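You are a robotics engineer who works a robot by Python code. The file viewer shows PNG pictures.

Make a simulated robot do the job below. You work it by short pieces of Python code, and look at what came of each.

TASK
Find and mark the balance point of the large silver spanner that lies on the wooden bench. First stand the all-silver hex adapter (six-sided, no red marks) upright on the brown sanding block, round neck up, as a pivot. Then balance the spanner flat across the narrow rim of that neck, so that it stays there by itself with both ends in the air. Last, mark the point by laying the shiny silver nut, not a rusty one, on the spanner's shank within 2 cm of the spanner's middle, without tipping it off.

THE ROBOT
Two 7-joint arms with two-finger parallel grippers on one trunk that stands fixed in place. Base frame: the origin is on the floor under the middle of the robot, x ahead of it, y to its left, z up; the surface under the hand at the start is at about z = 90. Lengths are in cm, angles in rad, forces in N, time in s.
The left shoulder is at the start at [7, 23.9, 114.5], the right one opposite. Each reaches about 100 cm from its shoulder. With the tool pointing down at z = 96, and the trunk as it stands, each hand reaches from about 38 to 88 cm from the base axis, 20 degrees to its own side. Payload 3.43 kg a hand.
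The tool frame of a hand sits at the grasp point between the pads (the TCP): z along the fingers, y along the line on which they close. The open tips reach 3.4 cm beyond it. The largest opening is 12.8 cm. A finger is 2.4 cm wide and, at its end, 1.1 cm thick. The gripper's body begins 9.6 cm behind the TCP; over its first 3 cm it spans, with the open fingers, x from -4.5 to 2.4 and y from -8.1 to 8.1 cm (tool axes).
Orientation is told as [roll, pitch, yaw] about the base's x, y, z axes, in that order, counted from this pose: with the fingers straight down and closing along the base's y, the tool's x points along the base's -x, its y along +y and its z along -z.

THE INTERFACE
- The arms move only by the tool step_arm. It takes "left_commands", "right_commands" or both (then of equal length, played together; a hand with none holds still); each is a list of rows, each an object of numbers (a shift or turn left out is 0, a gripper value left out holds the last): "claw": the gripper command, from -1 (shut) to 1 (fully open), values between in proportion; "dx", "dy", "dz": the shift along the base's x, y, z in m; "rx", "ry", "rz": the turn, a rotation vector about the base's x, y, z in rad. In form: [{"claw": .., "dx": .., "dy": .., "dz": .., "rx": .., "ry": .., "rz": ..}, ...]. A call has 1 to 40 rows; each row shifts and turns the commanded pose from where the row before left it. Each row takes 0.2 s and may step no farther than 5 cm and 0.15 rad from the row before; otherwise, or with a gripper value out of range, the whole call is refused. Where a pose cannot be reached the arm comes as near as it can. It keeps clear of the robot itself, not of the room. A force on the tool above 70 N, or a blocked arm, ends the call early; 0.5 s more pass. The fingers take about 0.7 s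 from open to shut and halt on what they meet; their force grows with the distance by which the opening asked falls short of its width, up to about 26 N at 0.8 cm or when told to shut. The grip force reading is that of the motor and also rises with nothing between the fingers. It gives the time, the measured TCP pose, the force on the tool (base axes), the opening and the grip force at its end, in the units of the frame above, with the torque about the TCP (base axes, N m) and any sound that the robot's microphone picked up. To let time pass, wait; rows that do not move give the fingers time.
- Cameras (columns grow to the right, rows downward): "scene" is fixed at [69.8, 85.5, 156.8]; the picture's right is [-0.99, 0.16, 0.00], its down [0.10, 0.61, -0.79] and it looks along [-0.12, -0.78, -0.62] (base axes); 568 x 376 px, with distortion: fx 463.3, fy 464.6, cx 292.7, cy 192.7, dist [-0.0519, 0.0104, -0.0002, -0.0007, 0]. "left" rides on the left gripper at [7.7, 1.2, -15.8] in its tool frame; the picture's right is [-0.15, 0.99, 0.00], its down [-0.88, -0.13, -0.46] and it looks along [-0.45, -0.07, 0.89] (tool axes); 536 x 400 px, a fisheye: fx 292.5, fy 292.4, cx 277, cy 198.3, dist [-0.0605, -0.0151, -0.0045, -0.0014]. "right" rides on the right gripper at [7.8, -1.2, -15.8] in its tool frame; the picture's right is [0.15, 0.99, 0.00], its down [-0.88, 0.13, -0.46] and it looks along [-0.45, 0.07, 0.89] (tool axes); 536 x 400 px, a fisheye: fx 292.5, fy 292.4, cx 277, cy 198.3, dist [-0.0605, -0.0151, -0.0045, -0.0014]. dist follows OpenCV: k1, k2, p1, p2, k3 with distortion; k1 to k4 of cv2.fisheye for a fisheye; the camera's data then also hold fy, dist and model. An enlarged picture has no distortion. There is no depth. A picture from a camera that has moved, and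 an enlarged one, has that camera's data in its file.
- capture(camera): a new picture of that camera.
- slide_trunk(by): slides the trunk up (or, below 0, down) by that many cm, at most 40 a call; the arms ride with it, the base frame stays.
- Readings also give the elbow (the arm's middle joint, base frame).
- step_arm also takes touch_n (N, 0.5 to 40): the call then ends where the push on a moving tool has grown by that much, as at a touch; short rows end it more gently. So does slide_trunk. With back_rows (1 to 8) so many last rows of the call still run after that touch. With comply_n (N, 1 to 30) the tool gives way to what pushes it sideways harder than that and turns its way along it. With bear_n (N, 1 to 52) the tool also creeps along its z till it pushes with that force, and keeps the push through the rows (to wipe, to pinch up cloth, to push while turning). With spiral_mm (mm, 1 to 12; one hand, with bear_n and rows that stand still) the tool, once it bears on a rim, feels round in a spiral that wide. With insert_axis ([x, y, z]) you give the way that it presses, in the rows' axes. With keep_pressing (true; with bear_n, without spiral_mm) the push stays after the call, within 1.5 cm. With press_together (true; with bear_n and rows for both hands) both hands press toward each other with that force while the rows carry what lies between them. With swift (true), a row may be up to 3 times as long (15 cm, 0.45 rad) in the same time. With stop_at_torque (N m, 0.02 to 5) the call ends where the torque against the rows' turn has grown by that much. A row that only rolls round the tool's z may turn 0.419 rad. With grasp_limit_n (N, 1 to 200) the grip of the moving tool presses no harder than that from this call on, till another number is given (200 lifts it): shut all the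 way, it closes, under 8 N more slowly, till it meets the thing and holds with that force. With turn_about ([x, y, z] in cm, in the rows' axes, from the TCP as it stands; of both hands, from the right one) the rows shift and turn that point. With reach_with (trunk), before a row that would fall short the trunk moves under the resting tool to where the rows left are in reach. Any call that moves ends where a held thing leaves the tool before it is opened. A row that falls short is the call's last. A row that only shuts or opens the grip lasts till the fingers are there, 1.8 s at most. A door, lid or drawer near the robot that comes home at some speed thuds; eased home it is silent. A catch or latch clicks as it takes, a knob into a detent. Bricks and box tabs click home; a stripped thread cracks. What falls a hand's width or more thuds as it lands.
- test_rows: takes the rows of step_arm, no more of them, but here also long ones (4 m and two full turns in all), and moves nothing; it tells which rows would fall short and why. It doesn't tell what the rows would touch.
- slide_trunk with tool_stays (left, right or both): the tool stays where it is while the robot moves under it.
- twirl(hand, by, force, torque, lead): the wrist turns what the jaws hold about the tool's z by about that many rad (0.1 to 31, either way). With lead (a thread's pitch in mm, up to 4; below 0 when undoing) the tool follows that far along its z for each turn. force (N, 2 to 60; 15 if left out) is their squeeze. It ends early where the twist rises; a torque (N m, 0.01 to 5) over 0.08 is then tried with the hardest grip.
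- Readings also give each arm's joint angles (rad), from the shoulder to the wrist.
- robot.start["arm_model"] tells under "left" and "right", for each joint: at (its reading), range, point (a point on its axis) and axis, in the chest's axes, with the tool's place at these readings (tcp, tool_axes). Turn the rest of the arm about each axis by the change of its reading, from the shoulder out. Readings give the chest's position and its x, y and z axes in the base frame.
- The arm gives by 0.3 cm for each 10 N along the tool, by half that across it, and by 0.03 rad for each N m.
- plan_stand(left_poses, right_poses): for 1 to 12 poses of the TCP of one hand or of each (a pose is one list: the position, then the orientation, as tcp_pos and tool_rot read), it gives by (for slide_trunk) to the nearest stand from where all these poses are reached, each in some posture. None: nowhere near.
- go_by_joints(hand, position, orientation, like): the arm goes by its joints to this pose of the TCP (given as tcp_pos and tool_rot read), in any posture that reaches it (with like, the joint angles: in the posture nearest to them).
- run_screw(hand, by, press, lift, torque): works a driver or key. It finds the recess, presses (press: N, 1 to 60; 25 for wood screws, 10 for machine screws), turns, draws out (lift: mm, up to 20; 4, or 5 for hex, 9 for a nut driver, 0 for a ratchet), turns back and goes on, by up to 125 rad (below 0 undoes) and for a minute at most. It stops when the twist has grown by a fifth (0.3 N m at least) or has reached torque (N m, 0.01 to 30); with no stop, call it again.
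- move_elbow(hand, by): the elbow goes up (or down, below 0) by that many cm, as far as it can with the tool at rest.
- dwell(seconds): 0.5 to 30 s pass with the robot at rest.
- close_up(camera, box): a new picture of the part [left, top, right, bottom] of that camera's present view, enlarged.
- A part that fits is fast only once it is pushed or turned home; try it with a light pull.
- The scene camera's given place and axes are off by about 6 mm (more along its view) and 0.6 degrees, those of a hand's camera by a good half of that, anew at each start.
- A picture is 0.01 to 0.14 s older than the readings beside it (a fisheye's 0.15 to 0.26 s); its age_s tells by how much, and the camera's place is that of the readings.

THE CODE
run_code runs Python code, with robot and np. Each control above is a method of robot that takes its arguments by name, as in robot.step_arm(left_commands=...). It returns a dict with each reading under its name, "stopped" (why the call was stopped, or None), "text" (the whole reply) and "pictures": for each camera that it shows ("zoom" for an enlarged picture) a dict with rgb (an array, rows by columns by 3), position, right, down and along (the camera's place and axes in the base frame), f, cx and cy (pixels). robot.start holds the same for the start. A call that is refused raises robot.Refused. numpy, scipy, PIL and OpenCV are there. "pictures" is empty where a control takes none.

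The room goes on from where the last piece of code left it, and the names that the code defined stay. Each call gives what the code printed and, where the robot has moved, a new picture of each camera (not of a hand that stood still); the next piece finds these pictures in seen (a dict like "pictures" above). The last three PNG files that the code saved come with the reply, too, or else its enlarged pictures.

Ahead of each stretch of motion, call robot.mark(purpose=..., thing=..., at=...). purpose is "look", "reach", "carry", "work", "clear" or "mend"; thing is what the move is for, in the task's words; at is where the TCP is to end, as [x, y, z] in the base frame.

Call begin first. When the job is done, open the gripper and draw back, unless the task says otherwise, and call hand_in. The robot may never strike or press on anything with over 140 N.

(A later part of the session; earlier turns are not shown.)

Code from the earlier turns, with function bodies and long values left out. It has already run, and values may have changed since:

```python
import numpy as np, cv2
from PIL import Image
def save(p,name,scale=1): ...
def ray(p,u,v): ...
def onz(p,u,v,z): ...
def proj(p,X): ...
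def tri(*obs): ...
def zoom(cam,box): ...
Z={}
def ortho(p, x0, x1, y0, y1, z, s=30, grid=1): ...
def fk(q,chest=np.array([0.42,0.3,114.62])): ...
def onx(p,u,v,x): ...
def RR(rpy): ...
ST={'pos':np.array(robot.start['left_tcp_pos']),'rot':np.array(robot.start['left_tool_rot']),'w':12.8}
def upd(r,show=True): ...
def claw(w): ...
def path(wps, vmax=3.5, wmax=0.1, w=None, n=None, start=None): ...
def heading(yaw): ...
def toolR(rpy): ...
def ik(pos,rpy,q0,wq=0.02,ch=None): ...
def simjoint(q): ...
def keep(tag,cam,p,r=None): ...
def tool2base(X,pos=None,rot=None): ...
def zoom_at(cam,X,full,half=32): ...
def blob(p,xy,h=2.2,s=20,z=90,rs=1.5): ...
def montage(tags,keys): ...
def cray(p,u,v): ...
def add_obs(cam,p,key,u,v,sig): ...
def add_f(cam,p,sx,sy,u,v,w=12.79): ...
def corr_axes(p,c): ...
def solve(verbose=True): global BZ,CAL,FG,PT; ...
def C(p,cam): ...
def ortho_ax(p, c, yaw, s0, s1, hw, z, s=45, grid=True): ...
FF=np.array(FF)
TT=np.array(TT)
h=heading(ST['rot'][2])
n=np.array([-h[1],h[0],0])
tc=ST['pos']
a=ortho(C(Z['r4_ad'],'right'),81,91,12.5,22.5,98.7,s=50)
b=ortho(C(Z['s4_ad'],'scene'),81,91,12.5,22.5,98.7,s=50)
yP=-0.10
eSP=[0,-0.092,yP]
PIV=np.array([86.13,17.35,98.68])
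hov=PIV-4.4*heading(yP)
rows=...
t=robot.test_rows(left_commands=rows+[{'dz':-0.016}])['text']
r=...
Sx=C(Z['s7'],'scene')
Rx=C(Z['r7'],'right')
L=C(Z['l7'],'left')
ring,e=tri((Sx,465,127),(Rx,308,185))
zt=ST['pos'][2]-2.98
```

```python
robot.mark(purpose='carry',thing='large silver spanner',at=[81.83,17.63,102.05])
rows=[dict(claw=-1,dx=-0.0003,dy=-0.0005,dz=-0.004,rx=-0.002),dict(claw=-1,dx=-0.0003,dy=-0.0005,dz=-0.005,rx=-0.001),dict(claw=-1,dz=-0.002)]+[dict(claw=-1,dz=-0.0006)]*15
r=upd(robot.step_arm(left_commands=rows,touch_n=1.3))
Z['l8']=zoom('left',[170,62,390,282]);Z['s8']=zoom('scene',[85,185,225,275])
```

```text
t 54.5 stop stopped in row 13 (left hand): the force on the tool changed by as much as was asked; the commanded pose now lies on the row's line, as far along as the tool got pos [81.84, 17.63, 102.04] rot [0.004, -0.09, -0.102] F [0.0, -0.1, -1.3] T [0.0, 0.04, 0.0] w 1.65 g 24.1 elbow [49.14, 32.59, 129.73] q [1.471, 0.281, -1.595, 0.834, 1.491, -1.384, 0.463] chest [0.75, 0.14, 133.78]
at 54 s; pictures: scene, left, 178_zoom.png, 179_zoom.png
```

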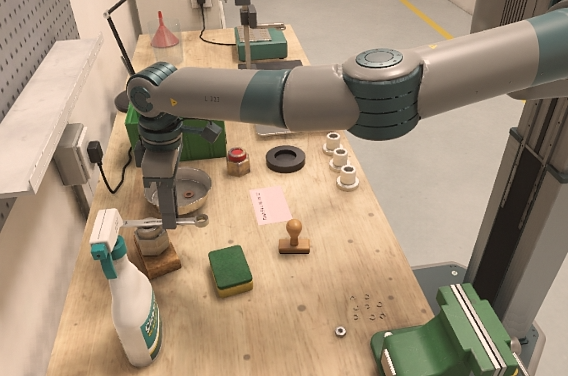

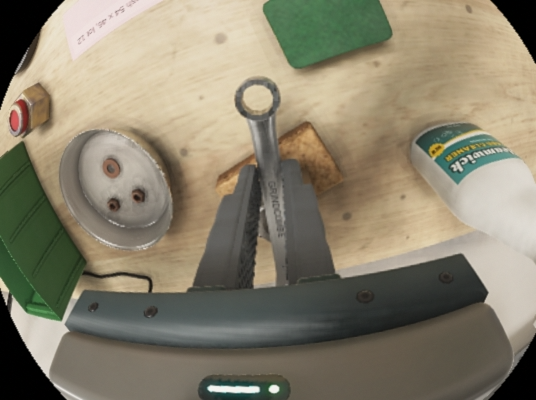

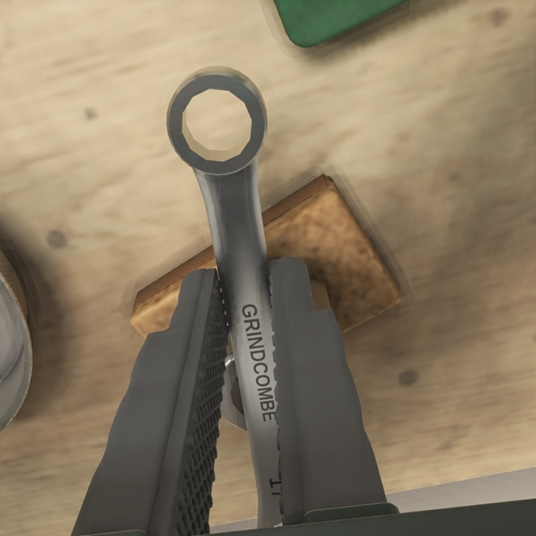

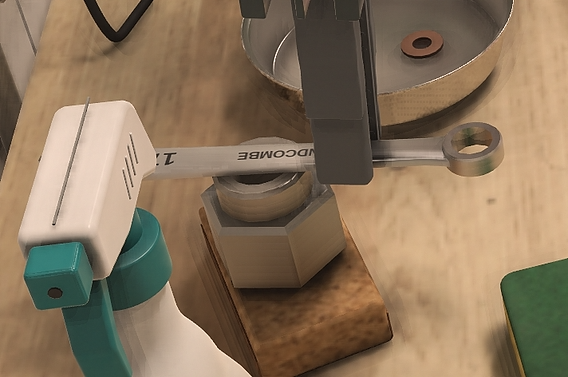

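```python
robot.mark(purpose='clear',thing='large silver spanner',at=[81.84,17.63,102.04])
r=upd(robot.step_arm(left_commands=[{'claw':claw(w)} for w in(1.3,1.7,2.1,2.7,3.4,4.0)]))
print([l for l in r['text'].split('\n') if 'sound' in l or 'micro' in l])
Z['l9']=zoom('left',[170,62,390,282]);Z['s9']=zoom('scene',[85,185,225,275])
```

```text
t 56.6 stop None pos [81.85, 17.62, 102.04] rot [0.005, -0.089, -0.104] F [-0.7, 0.8, 0.7] T [-0.01, 0.0, 0.0] w 4.0 g 0.1 elbow [48.74, 32.81, 129.12] q [1.471, 0.279, -1.595, 0.834, 1.485, -1.384, 0.463] chest [0.74, 0.14, 133.79]
[]
at 57 s; pictures: scene, left, 182_zoom.png, 183_zoom.png
```

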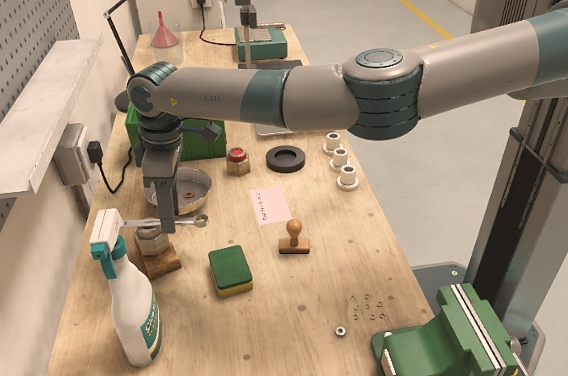

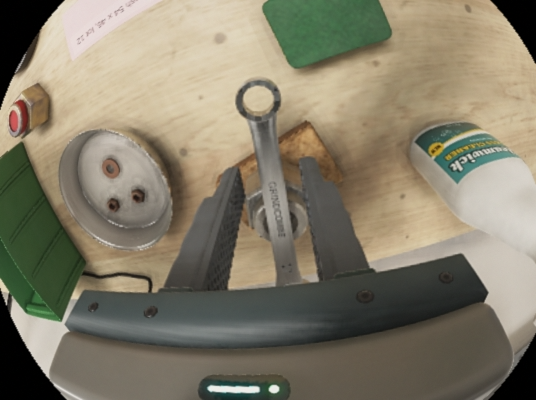

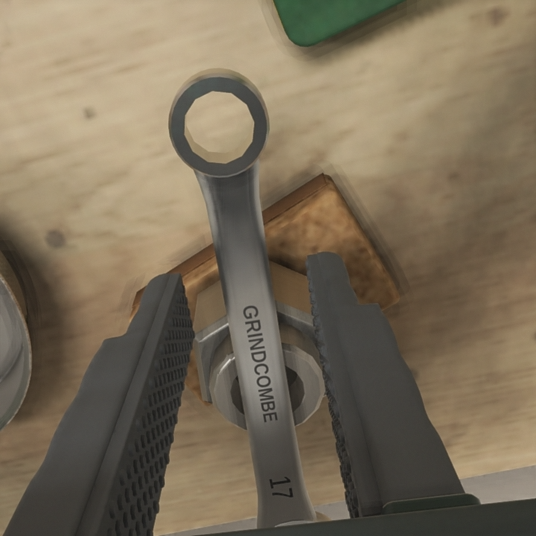

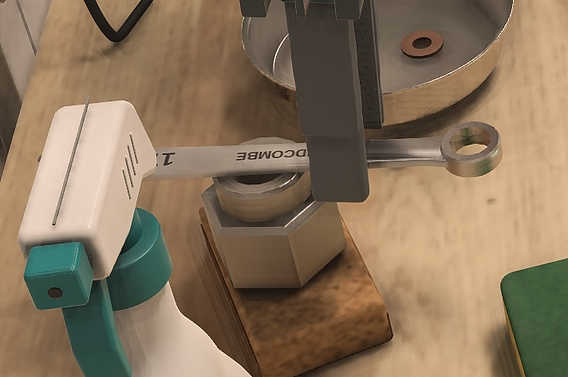

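```python
L=C(Z['l9'],'left');Z['l9c']=zoom('left',[235,170,315,250])
Image.fromarray(np.vstack([ortho_ax(L,PIV,yP,-12,12,2.6,99.1),ortho_ax(C(Z['s9'],'scene'),PIV,yP,-12,12,2.6,99.1),ortho_ax(C(Z['l9c'],'left'),PIV,yP,-4,4,2.6,99.1,s=135)])).save('o1.png')
Z['s_nut']=zoom('scene',[310,305,372,360]);Z['r_nut']=zoom('right',[412,60,478,126])
ims=[ortho(C(Z[k],c),52,57,38.5,43.5,90.7,s=70) for k,c in(('l_nut','left'),('l4_nut','left'),('s_nut','scene'),('r_nut','right'))]
Image.fromarray(np.vstack([np.hstack(ims[:2]),np.hstack(ims[2:])])).save('o2.png')
save(Z['s_nut'],'o3.png')
```

```text
at 57 s; pictures: o1.png, o2.png, o3.png
```

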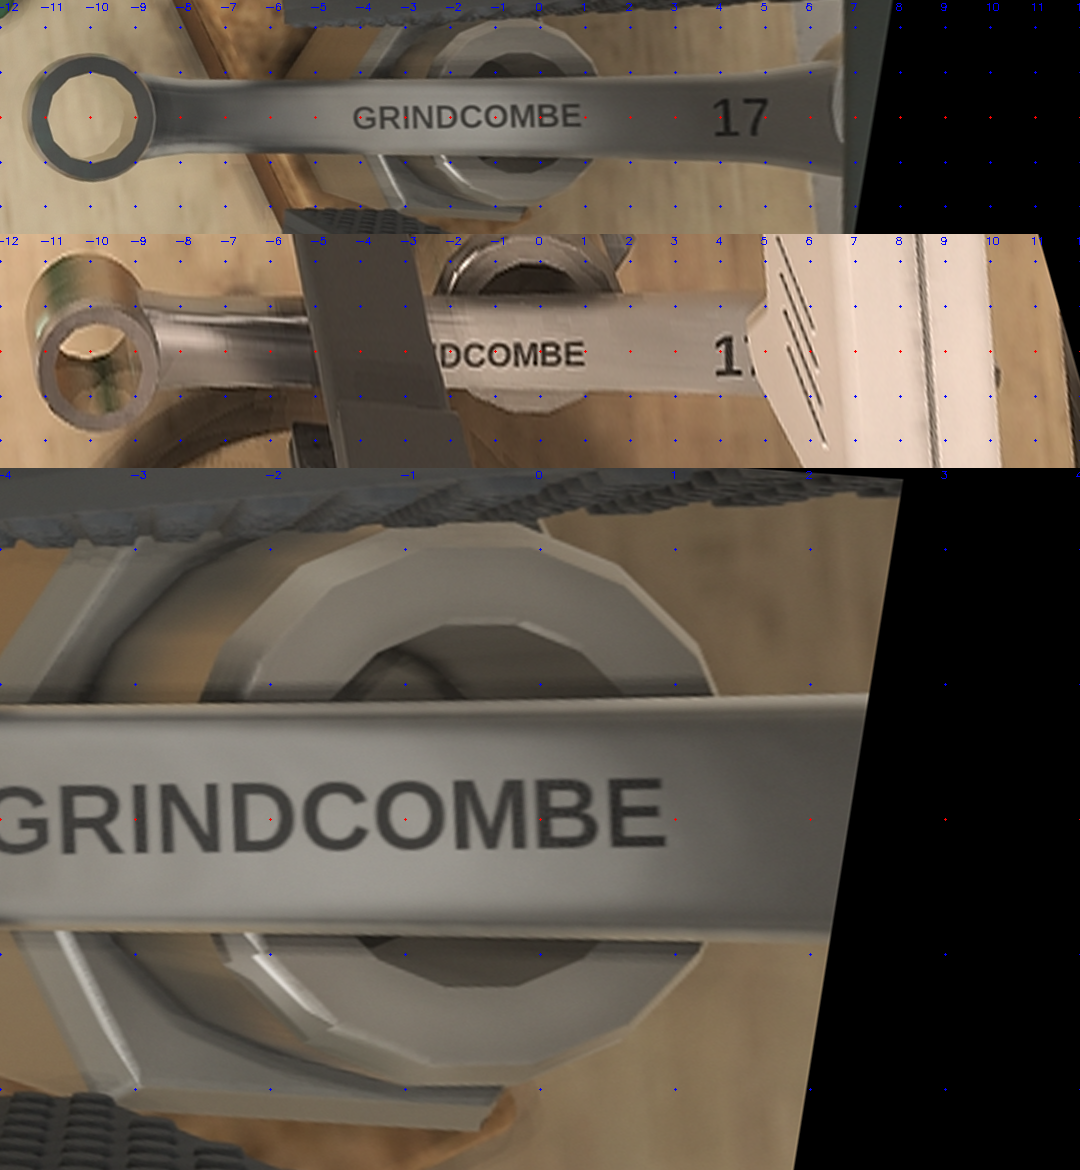

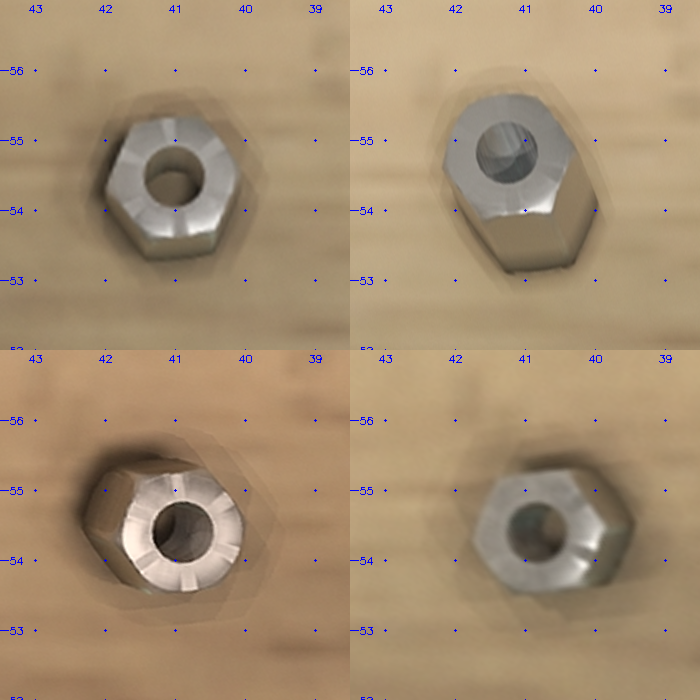

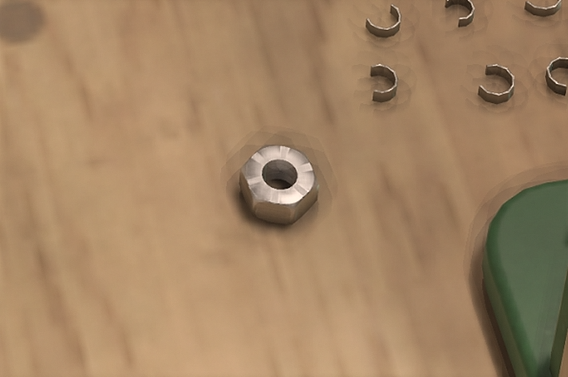

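```python
NUT=np.array([54.42,40.97,90.0]);yN=0.63;leanN=0.27;eN=[0,-leanN,yN]
gN=NUT+(0.35-3.4*np.sin(leanN))*heading(yN);gN[2]=93.72
preN=gN+[0,0,3.0]
p0=ST['pos'].copy();e0=ST['rot'].copy()
rows=path([(p0+[-0.3,0.03,3.2],e0),(p0+[-3.5,1.8,5.2],[0,-0.11,-0.05]),(preN+[2.5,-2.0,5],[0,-0.26,0.56]),(preN,eN)],vmax=3.2)
for i,x in enumerate(rows): x['claw']=claw(np.interp(i,[0,6,10],[4.0,4.0,3.4]))
t=robot.test_rows(left_commands=rows+[{'dz':-0.03}])['text'];print(len(rows),t,gN)
if 'every row' in t:
    robot.mark(purpose='reach',thing='shiny silver nut',at=gN.tolist())
    r=upd(robot.step_arm(left_commands=rows))
    Z['l10']=zoom('left',[215,100,325,210]);Z['s10']=zoom('scene',[85,185,225,275])
```

```text
17 every row is in reach [53.97002008 40.64191301 93.72      ]
t 60.9 stop None pos [53.88, 40.83, 96.92] rot [-0.002, -0.269, 0.635] F [-0.7, 0.5, -0.5] T [0.02, 0.02, 0.02] w 3.42 g 0.1 elbow [27.03, 61.56, 128.86] q [1.363, 1.148, -1.705, 2.068, 1.056, -1.339, 1.656] chest [0.71, 0.29, 133.39]
at 61 s; pictures: scene, left, 190_zoom.png, 191_zoom.png
```

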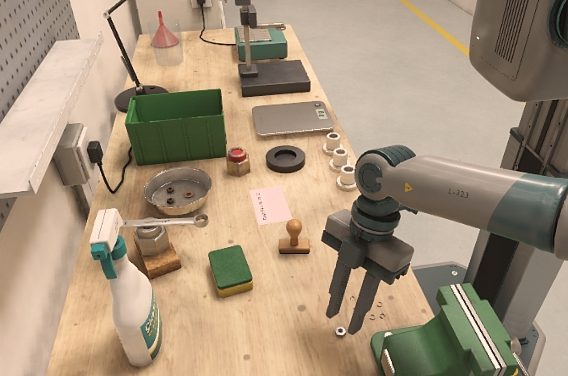

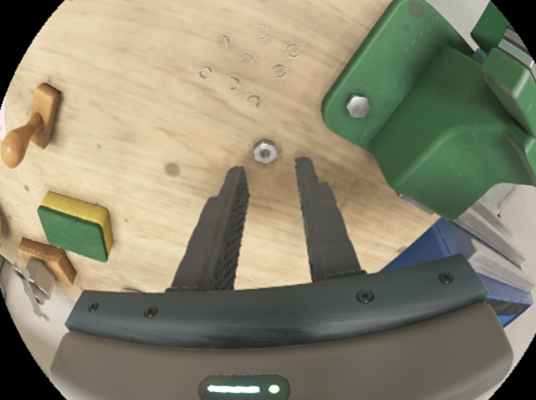

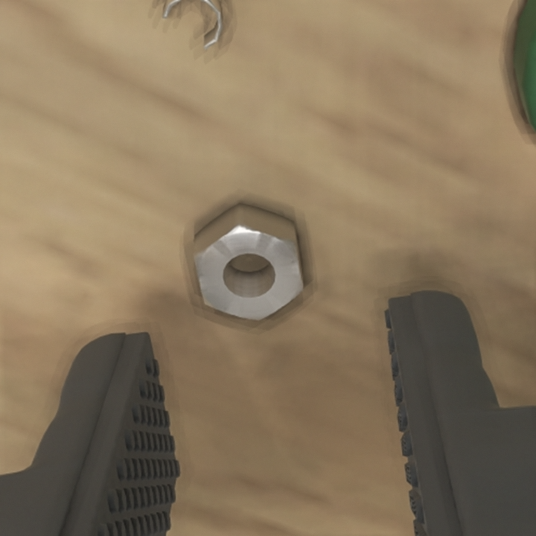

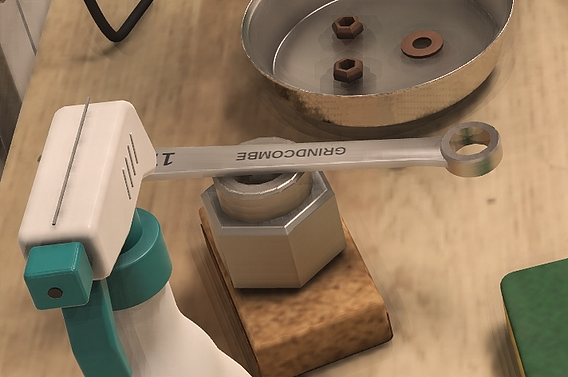

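```python
L=C(Z['l10'],'left')
Xn=onz(L,249,275,90.8);print('nut',Xn.round(2))
tip=tool2base([0,0,3.4])[0];h=heading(ST['rot'][2]);n=np.array([-h[1],h[0],0])
print('nut rel tip: s',((Xn-tip)@h).round(2),'n',((Xn-tip)@n).round(2))
# where the calibrated camera sees the finger corners, in tool axes
for uv in[(150,332),(388,298)]:
    o,d=ray(L,*uv);R=toolR(ST['rot']);ot=R.T@(o-ST['pos']);dt=R.T@d;print((ot+dt*(3.38-ot[2])/dt[2]).round(2))
Image.fromarray(ortho_ax(L,tip,ST['rot'][2],-3,3,2.6,90.8,s=100)).save('o1.png')
```

```text
nut [54.45 40.9  90.8 ]
nut rel tip: s -0.4 n -0.27
[ 1.31 -1.65  3.38]
[1.35 1.96 3.38]
at 61 s; pictures: o1.png
```

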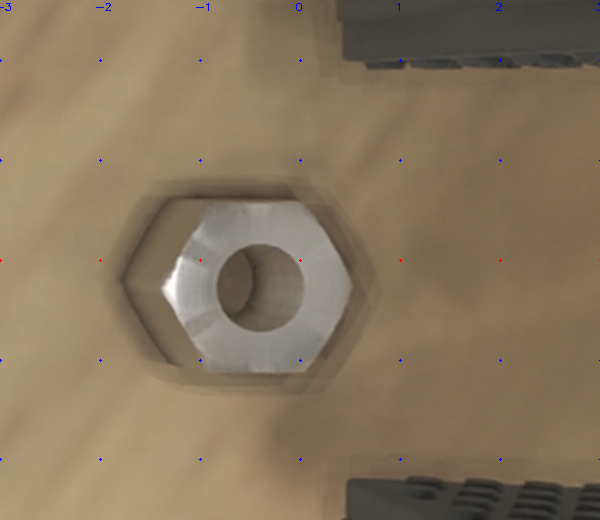

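```python
tgt=ST['pos']-0.35*n;tgt[2]=93.70
d=(tgt-ST['pos'])/100
fr=[0.12,0.16,0.16,0.16,0.16,0.12,0.08,0.04];fl=[0.2,0.3,0.3,0.2,0,0,0,0]
rows=[dict(claw=claw(3.2),dx=float(d[0]*b),dy=float(d[1]*b),dz=float(d[2]*a)) for a,b in zip(fr,fl)]
robot.mark(purpose='reach',thing='shiny silver nut',at=tgt.tolist())
r=upd(robot.step_arm(left_commands=rows,touch_n=3))
Z['l11']=zoom('left',[225,125,325,225]);Z['s11']=zoom('scene',[305,295,380,360])
```

```text
t 63.0 stop None pos [54.14, 40.58, 93.63] rot [-0.004, -0.263, 0.637] F [0.6, -0.4, -0.2] T [0.01, 0.0, -0.01] w 3.22 g 0.0 elbow [27.86, 61.0, 127.31] q [1.302, 1.117, -1.717, 2.026, 1.004, -1.293, 1.676] chest [0.71, 0.29, 133.39]
at 63 s; pictures: scene, left, 194_zoom.png, 195_zoom.png
```

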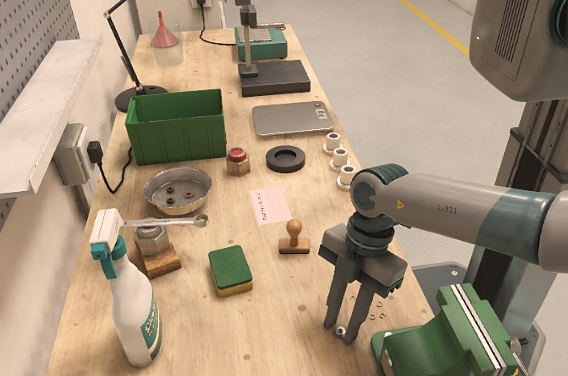

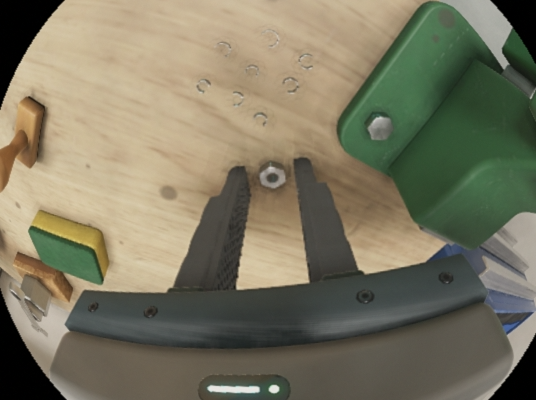

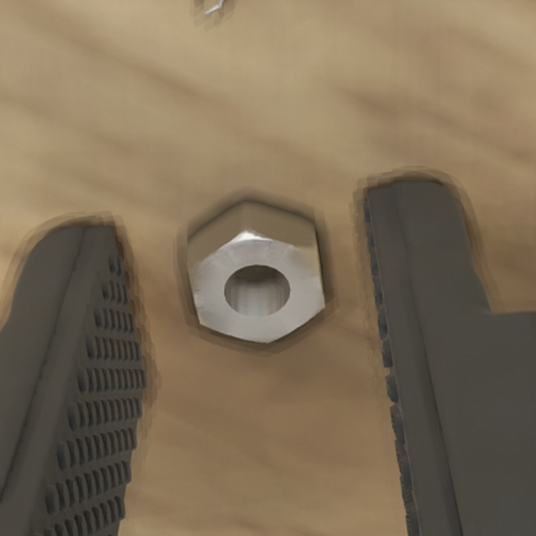

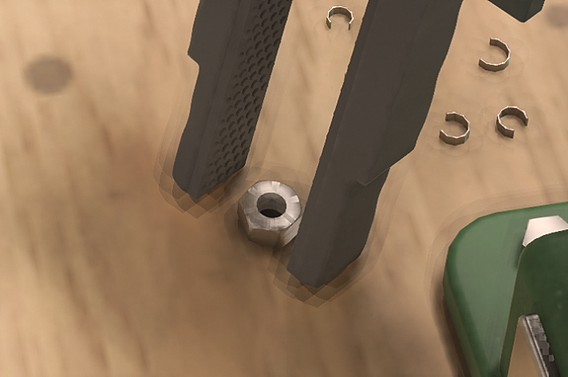

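```python
robot.mark(purpose='reach',thing='shiny silver nut',at=[54.14,40.58,93.72])
r=upd(robot.step_arm(left_commands=[{'claw':claw(2.4),'dz':0.0009},{'claw':-1},{'claw':-1}],grasp_limit_n=15))
Z['l12']=zoom('left',[225,125,325,225]);R12=r
L=C(Z['l12'],'left');tip=tool2base([0,0,3.4])[0]
Image.fromarray(np.hstack([Z['l12']['rgb'][:520],ortho_ax(L,tip,ST['rot'][2],-3,3,2.6,90.8,s=100)])).save('o1.png')
```

```text
t 64.8 stop None pos [54.05, 40.31, 93.66] rot [-0.003, -0.269, 0.636] F [0.1, 0.0, 1.2] T [0.03, -0.01, -0.01] w 1.54 g 15.2 elbow [28.03, 60.67, 127.66] q [1.312, 1.115, -1.737, 2.028, 0.998, -1.285, 1.684] chest [0.5, 0.28, 133.56]
at 65 s; pictures: scene, left, o1.png
```

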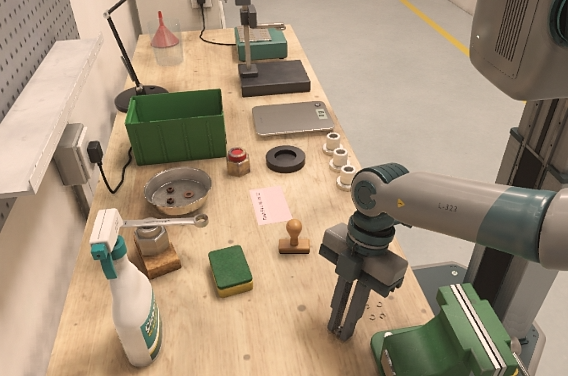

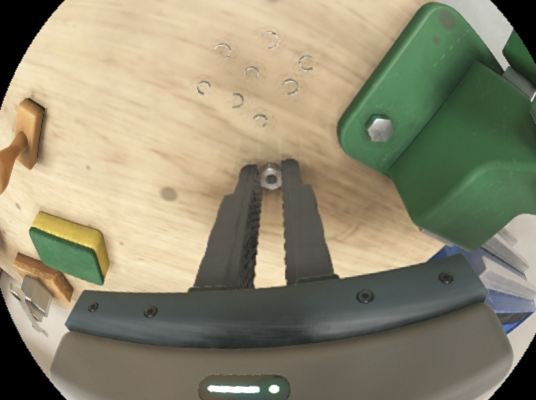

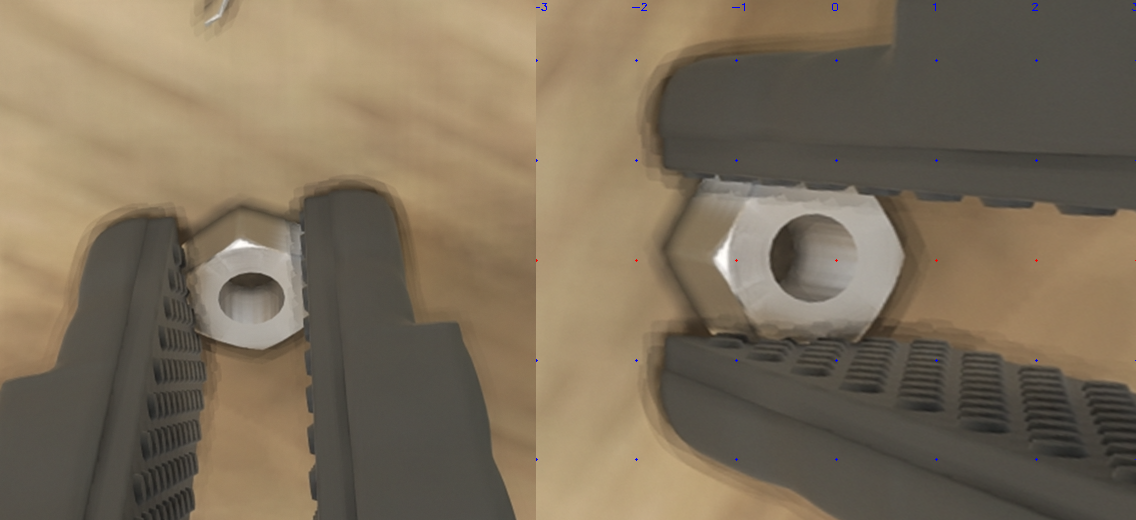

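```python
eNP=[0,-0.269,-0.10]
NT=PIV-0.25*heading(yP)
hov=NT-0.67*heading(yP);hov[2]=103.9
p0=ST['pos'].copy();e0=ST['rot'].copy()
rows=path([(p0+[0.4,-0.2,4.5],[0,-0.269,0.62]),(p0+[5,-4,10.5],[0,-0.269,0.5]),([79.5,20.3,106.2],[0,-0.269,-0.03]),(hov+[-0.6,0.2,1.2],eNP),(hov,eNP)],vmax=2.8)
for x in rows: x['claw']=-1
t=robot.test_rows(left_commands=rows+[{'dz':-0.014}])['text'];print(len(rows),t,hov)
if 'every row' in t:
    robot.mark(purpose='carry',thing='shiny silver nut',at=[float(hov[0]),float(hov[1]),102.76])
    r=upd(robot.step_arm(left_commands=rows+[{'claw':-1}]))
    Z['l13']=zoom('left',[195,70,355,230]);Z['s13']=zoom('scene',[115,190,195,255]);Z['r13']=zoom('right',[300,160,375,235])
```

```text
20 every row is in reach [ 85.21459617  17.44184674 103.9       ]
t 70.0 stop None pos [85.36, 17.52, 103.76] rot [0.003, -0.276, -0.102] F [-0.8, -0.5, -0.1] T [-0.03, -0.01, 0.02] w 1.54 g 15.5 elbow [48.6, 33.79, 129.78] q [1.457, 0.311, -1.55, 0.897, 1.353, -1.248, 0.515] chest [0.62, 0.14, 134.4]
at 70 s; pictures: scene, left, 202_zoom.png, 203_zoom.png, 204_zoom.png
```

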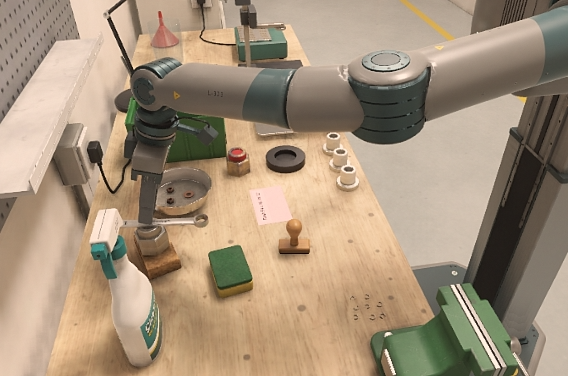

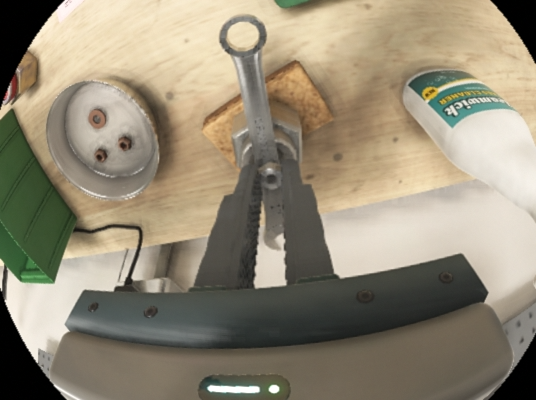

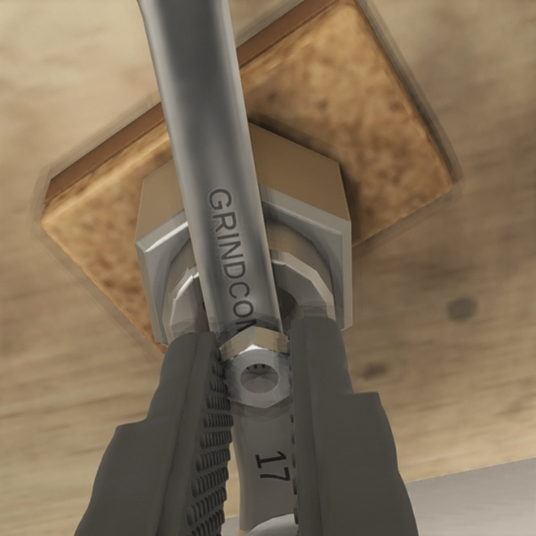

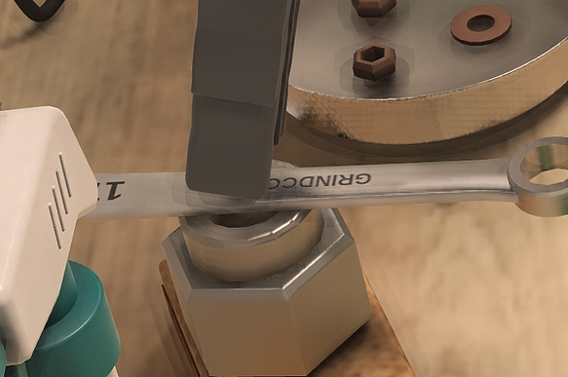

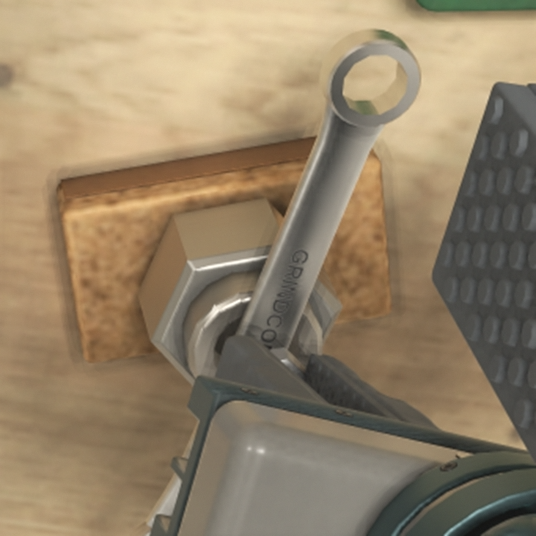

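```python
Z['l13c']=zoom('left',[225,115,315,205]);L=C(Z['l13c'],'left')
zn=ST['pos'][2]-3.68+0.8
Image.fromarray(np.vstack([ortho_ax(L,PIV,yP,-5,4,2.0,99.08,s=110),ortho_ax(L,PIV,yP,-5,4,2.0,zn,s=110)])).save('o1.png')
```

```text
at 70 s; pictures: o1.png
```

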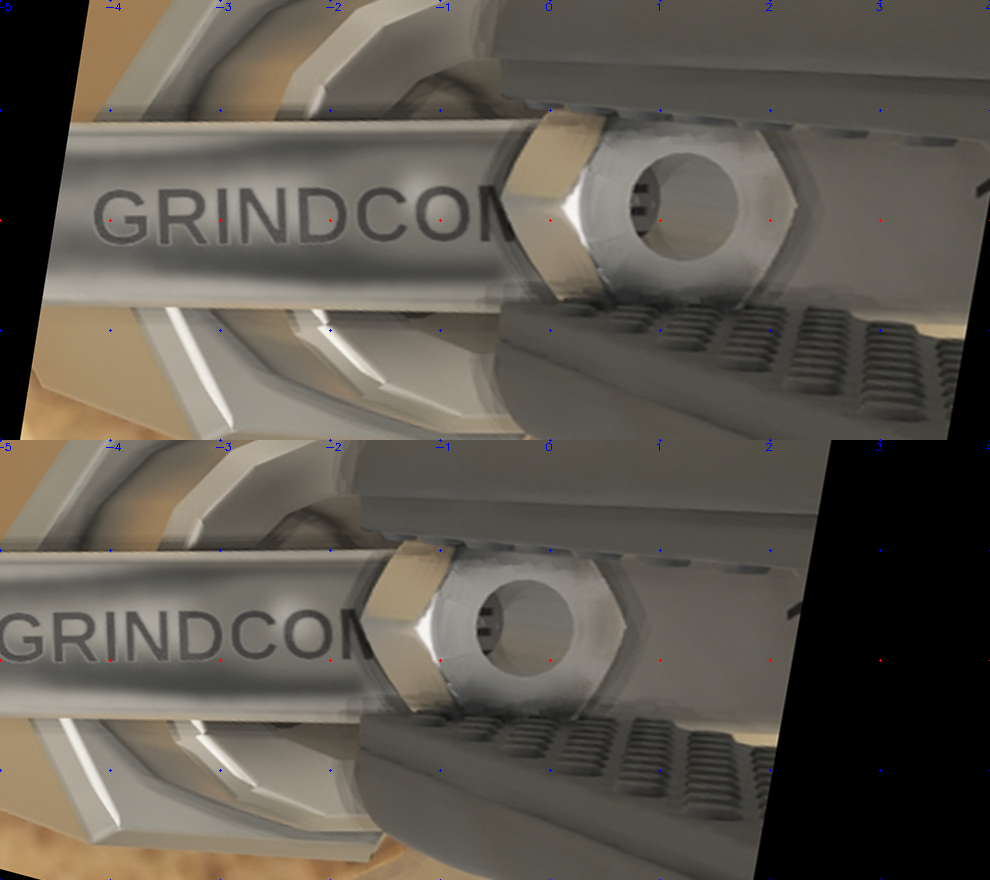

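```python
robot.mark(purpose='carry',thing='shiny silver nut',at=[85.33,17.28,102.76])
rows=[dict(claw=-1,dx=-0.0001,dy=-0.001,dz=-0.002,ry=0.002),dict(claw=-1,dx=-0.0001,dy=-0.001,dz=-0.0025,ry=0.002),dict(claw=-1,dy=-0.0004,dz=-0.002),dict(claw=-1),dict(claw=-1)]
r=upd(robot.step_arm(left_commands=rows))
Z['l14']=zoom('left',[225,120,315,210]);L=C(Z['l14'],'left')
zn=ST['pos'][2]-3.68+0.8
Image.fromarray(np.vstack([ortho_ax(L,PIV,yP,-5,4,2.0,99.08,s=110),ortho_ax(L,PIV,yP,-5,4,2.0,zn,s=110)])).save('o1.png')
```

```text
t 71.1 stop None pos [85.3, 17.38, 103.15] rot [0.004, -0.268, -0.102] F [0.2, -0.7, -0.4] T [0.0, 0.02, -0.01] w 1.54 g 15.2 elbow [48.84, 33.73, 129.81] q [1.449, 0.302, -1.546, 0.88, 1.354, -1.25, 0.508] chest [0.62, 0.15, 134.4]
at 71 s; pictures: scene, left, o1.png
```

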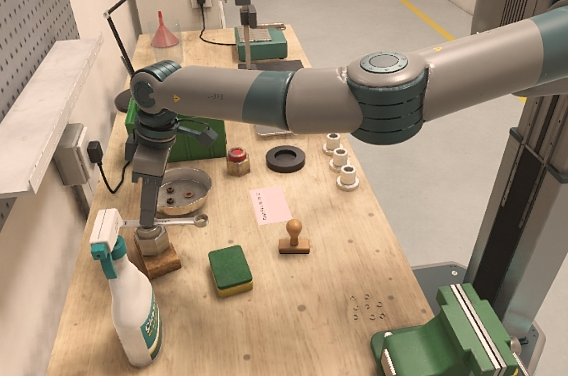

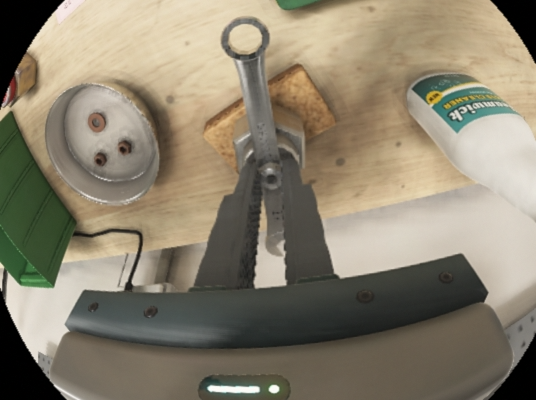

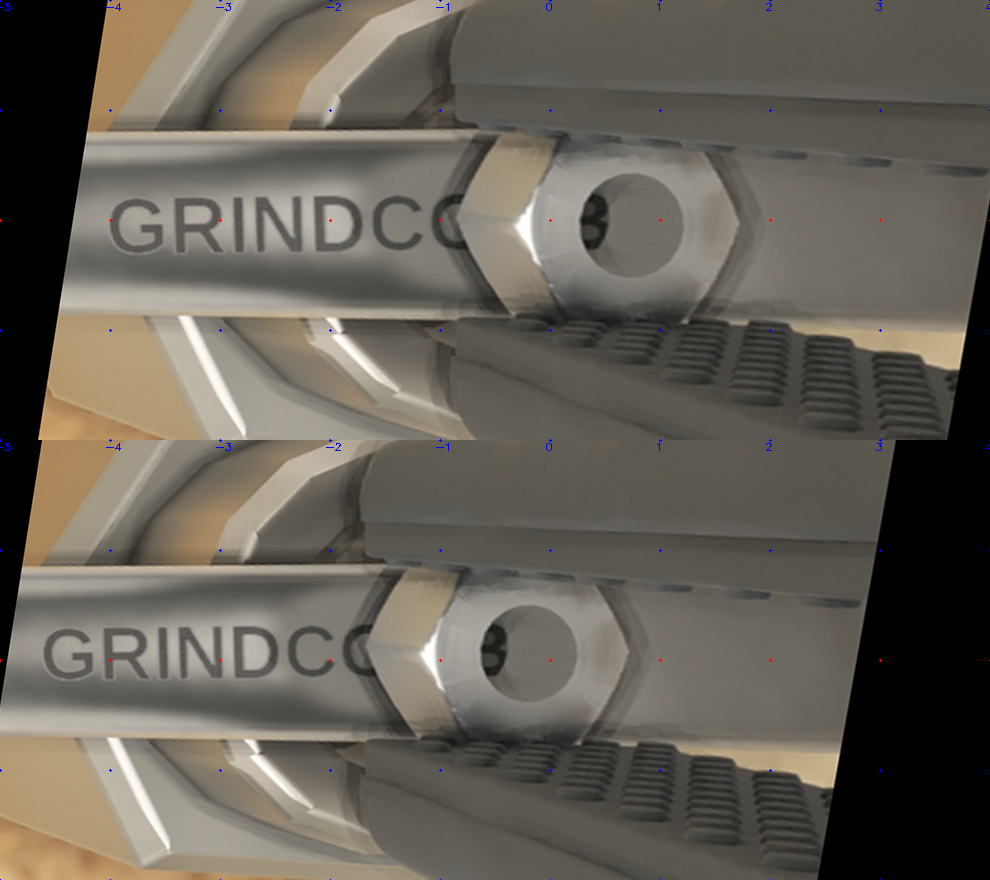

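```python
rows=[dict(claw=-1,dy=-0.0004,dz=-0.0008),dict(claw=-1,dy=-0.0003,dz=-0.0008)]+[dict(claw=-1,dz=-0.0005)]*11
r=upd(robot.step_arm(left_commands=rows,touch_n=1.3))
Z['l15']=zoom('left',[215,110,325,220]);Z['s15']=zoom('scene',[115,190,215,260])
```

```text
t 73.9 stop stopped in row 11 (left hand): the force on the tool changed by as much as was asked; the commanded pose now lies on the row's line, as far along as the tool got pos [85.23, 17.21, 102.83] rot [0.004, -0.268, -0.102] F [0.9, -0.1, 1.8] T [0.0, -0.05, 0.01] w 1.54 g 15.5 elbow [48.56, 33.09, 129.21] q [1.443, 0.297, -1.546, 0.874, 1.349, -1.244, 0.506] chest [0.6, 0.13, 134.4]
at 74 s; pictures: scene, left, 211_zoom.png, 212_zoom.png
```

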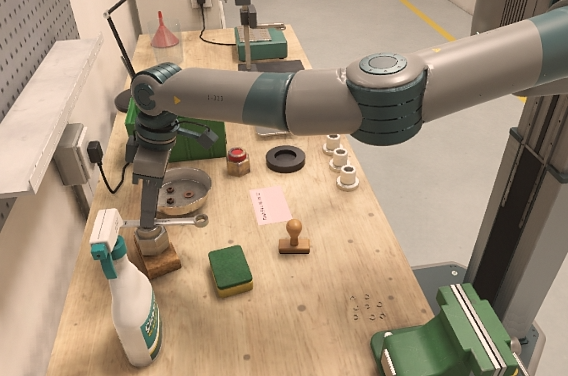

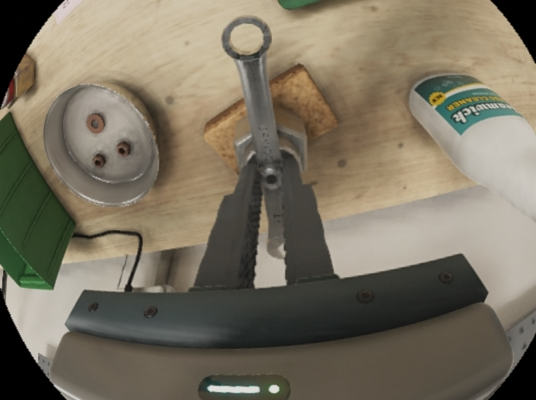

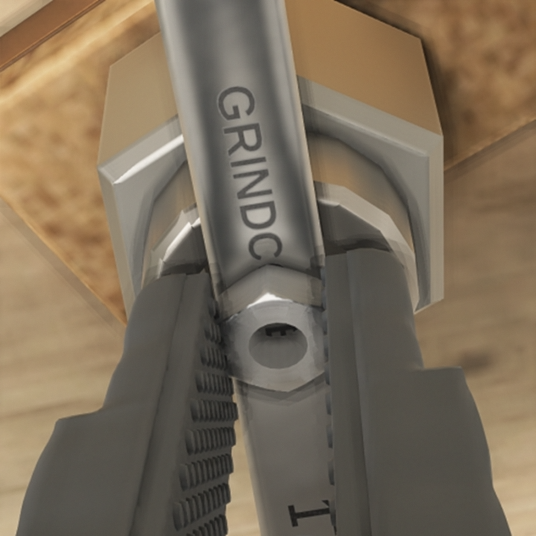

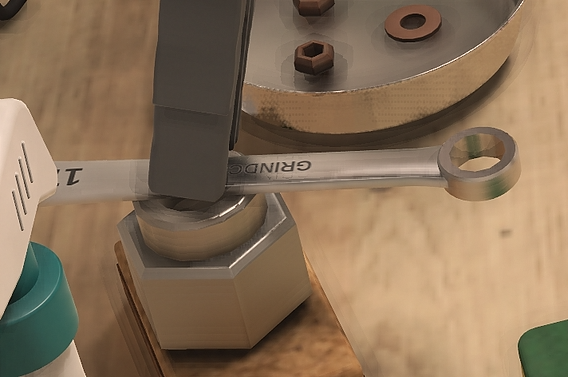

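```python
robot.mark(purpose='clear',thing='shiny silver nut',at=[85.23,17.21,102.83])
r=upd(robot.step_arm(left_commands=[{'claw':claw(w)} for w in(1.3,1.7,2.1,2.7,3.4,4.2)]))
Z['l16']=zoom('left',[215,110,325,220]);Z['s16']=zoom('scene',[115,190,215,260])
```

```text
t 75.9 stop None pos [85.34, 17.25, 102.66] rot [-0.001, -0.269, -0.1] F [0.0, 0.0, 0.6] T [-0.02, 0.0, -0.02] w 4.24 g 0.0 elbow [48.83, 33.64, 129.0] q [1.442, 0.3, -1.543, 0.878, 1.349, -1.243, 0.506] chest [0.61, 0.14, 134.4]
at 76 s; pictures: scene, left, 215_zoom.png, 216_zoom.png
```

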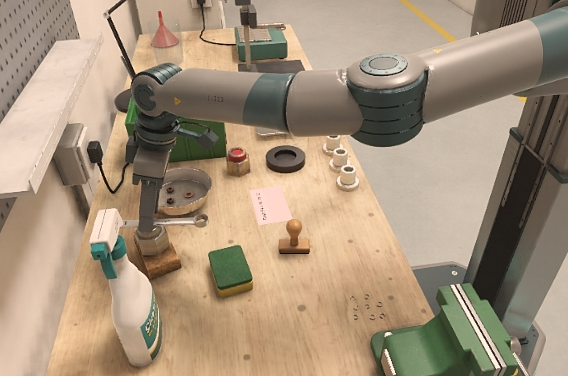

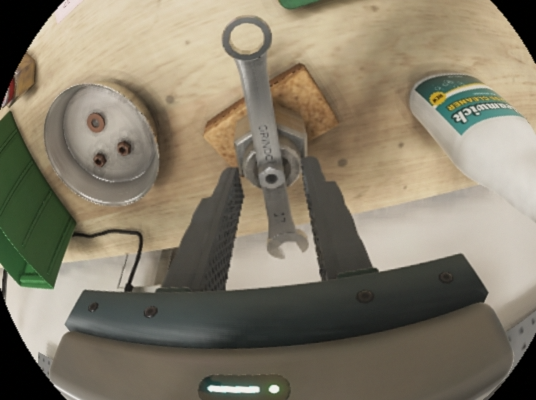

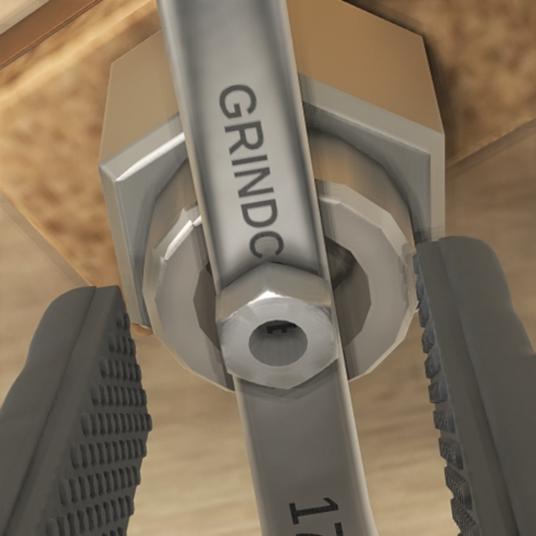

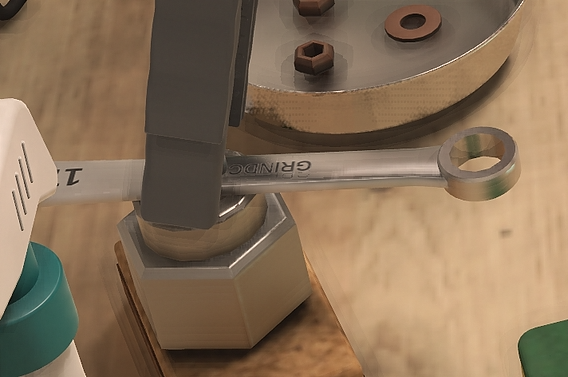

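```python
Z['l16w']=zoom('left',[140,8,400,268])
p0=ST['pos'].copy();e0=ST['rot'].copy()
end=np.array([66,25,116.])
rows=path([(p0+[-0.7,0.07,3.8],e0),(p0+[-5,1.5,8.5],[0,-0.27,-0.08]),(end,[0,-0.2,0])],vmax=2.8)
for i,x in enumerate(rows): x['claw']=claw(np.interp(i,[0,3,9],[4.2,4.2,12.8]))
t=robot.test_rows(left_commands=rows)['text'];print(len(rows),t)
if 'every row' in t:
    robot.mark(purpose='clear',thing='shiny silver nut',at=end.tolist())
    r=upd(robot.step_arm(left_commands=rows,grasp_limit_n=200))
    r=upd(robot.dwell(seconds=2))
    Z['s17']=zoom('scene',[100,185,220,285]);Z['r17']=zoom('right',[285,150,395,260])
    Image.fromarray(np.vstack([ortho_ax(C(Z['l16w'],'left'),PIV,yP,-12,12,2.6,z) for z in(99.25,99.9)])).save('o1.png')
    save(Z['s17'],'o2.png');save(Z['r17'],'o3.png')
```

```text
13 every row is in reach
t 78.9 stop None pos [65.99, 25.02, 116.26] rot [0.0, -0.199, 0.0] F [0.3, -0.3, -0.1] T [-0.01, -0.04, 0.01] w 12.81 g 0.0 elbow [40.05, 51.45, 136.17] q [1.623, 0.771, -1.504, 1.777, 1.456, -1.555, 1.004] chest [0.6, 0.11, 134.35]
t 80.9 stop None pos [65.84, 25.13, 116.16] rot [0.0, -0.198, 0.0] F [0.0, 0.2, 0.0] T [0.0, 0.01, 0.04] w 12.81 g 0.0 elbow [40.05, 51.45, 136.17] q [1.623, 0.771, -1.504, 1.775, 1.457, -1.557, 1.002] chest [0.59, 0.1, 134.35]
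at 81 s; pictures: scene, left, o1.png, o2.png, o3.png
```

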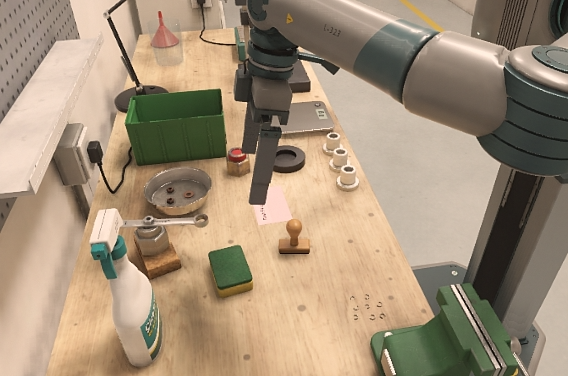

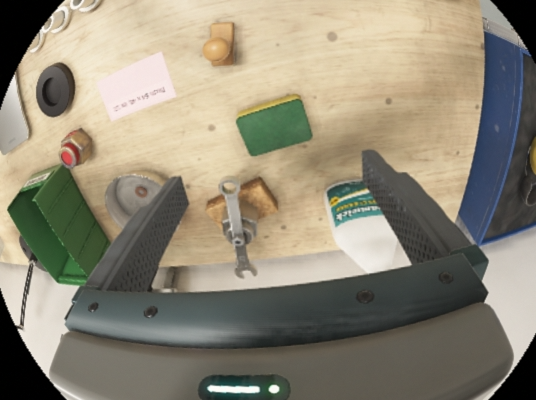

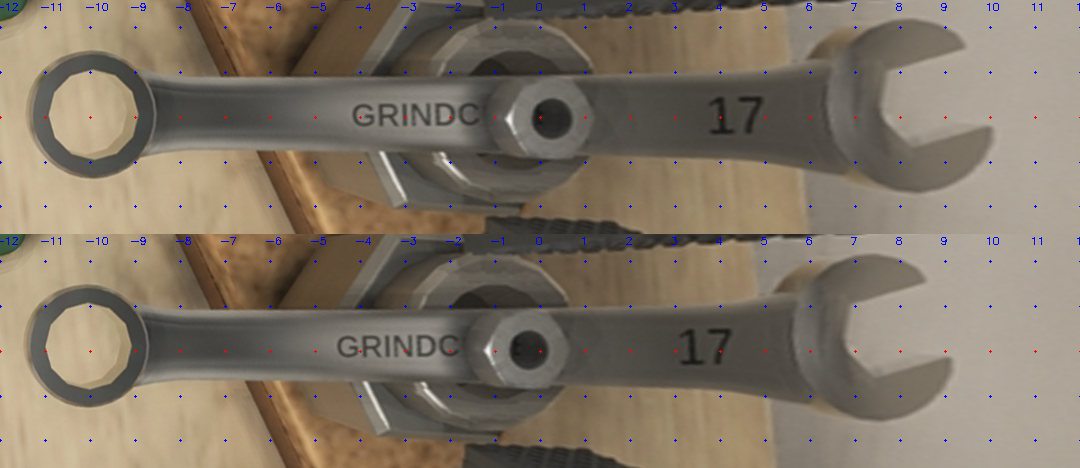

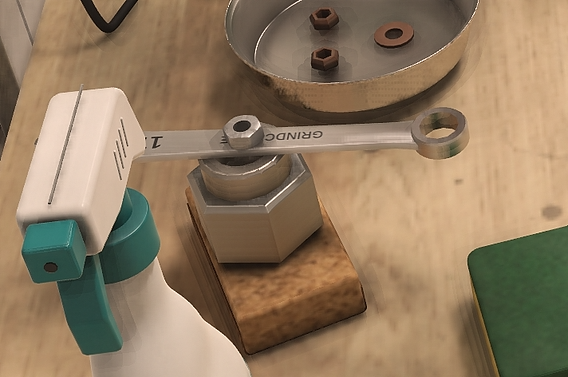

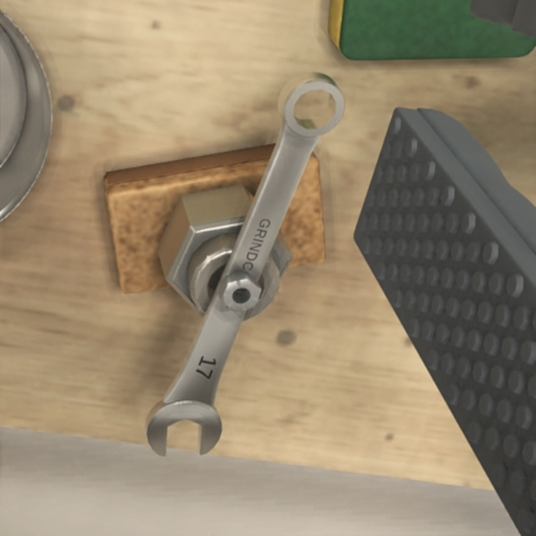

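Request:
hand_in()

```text
Handed in.
```

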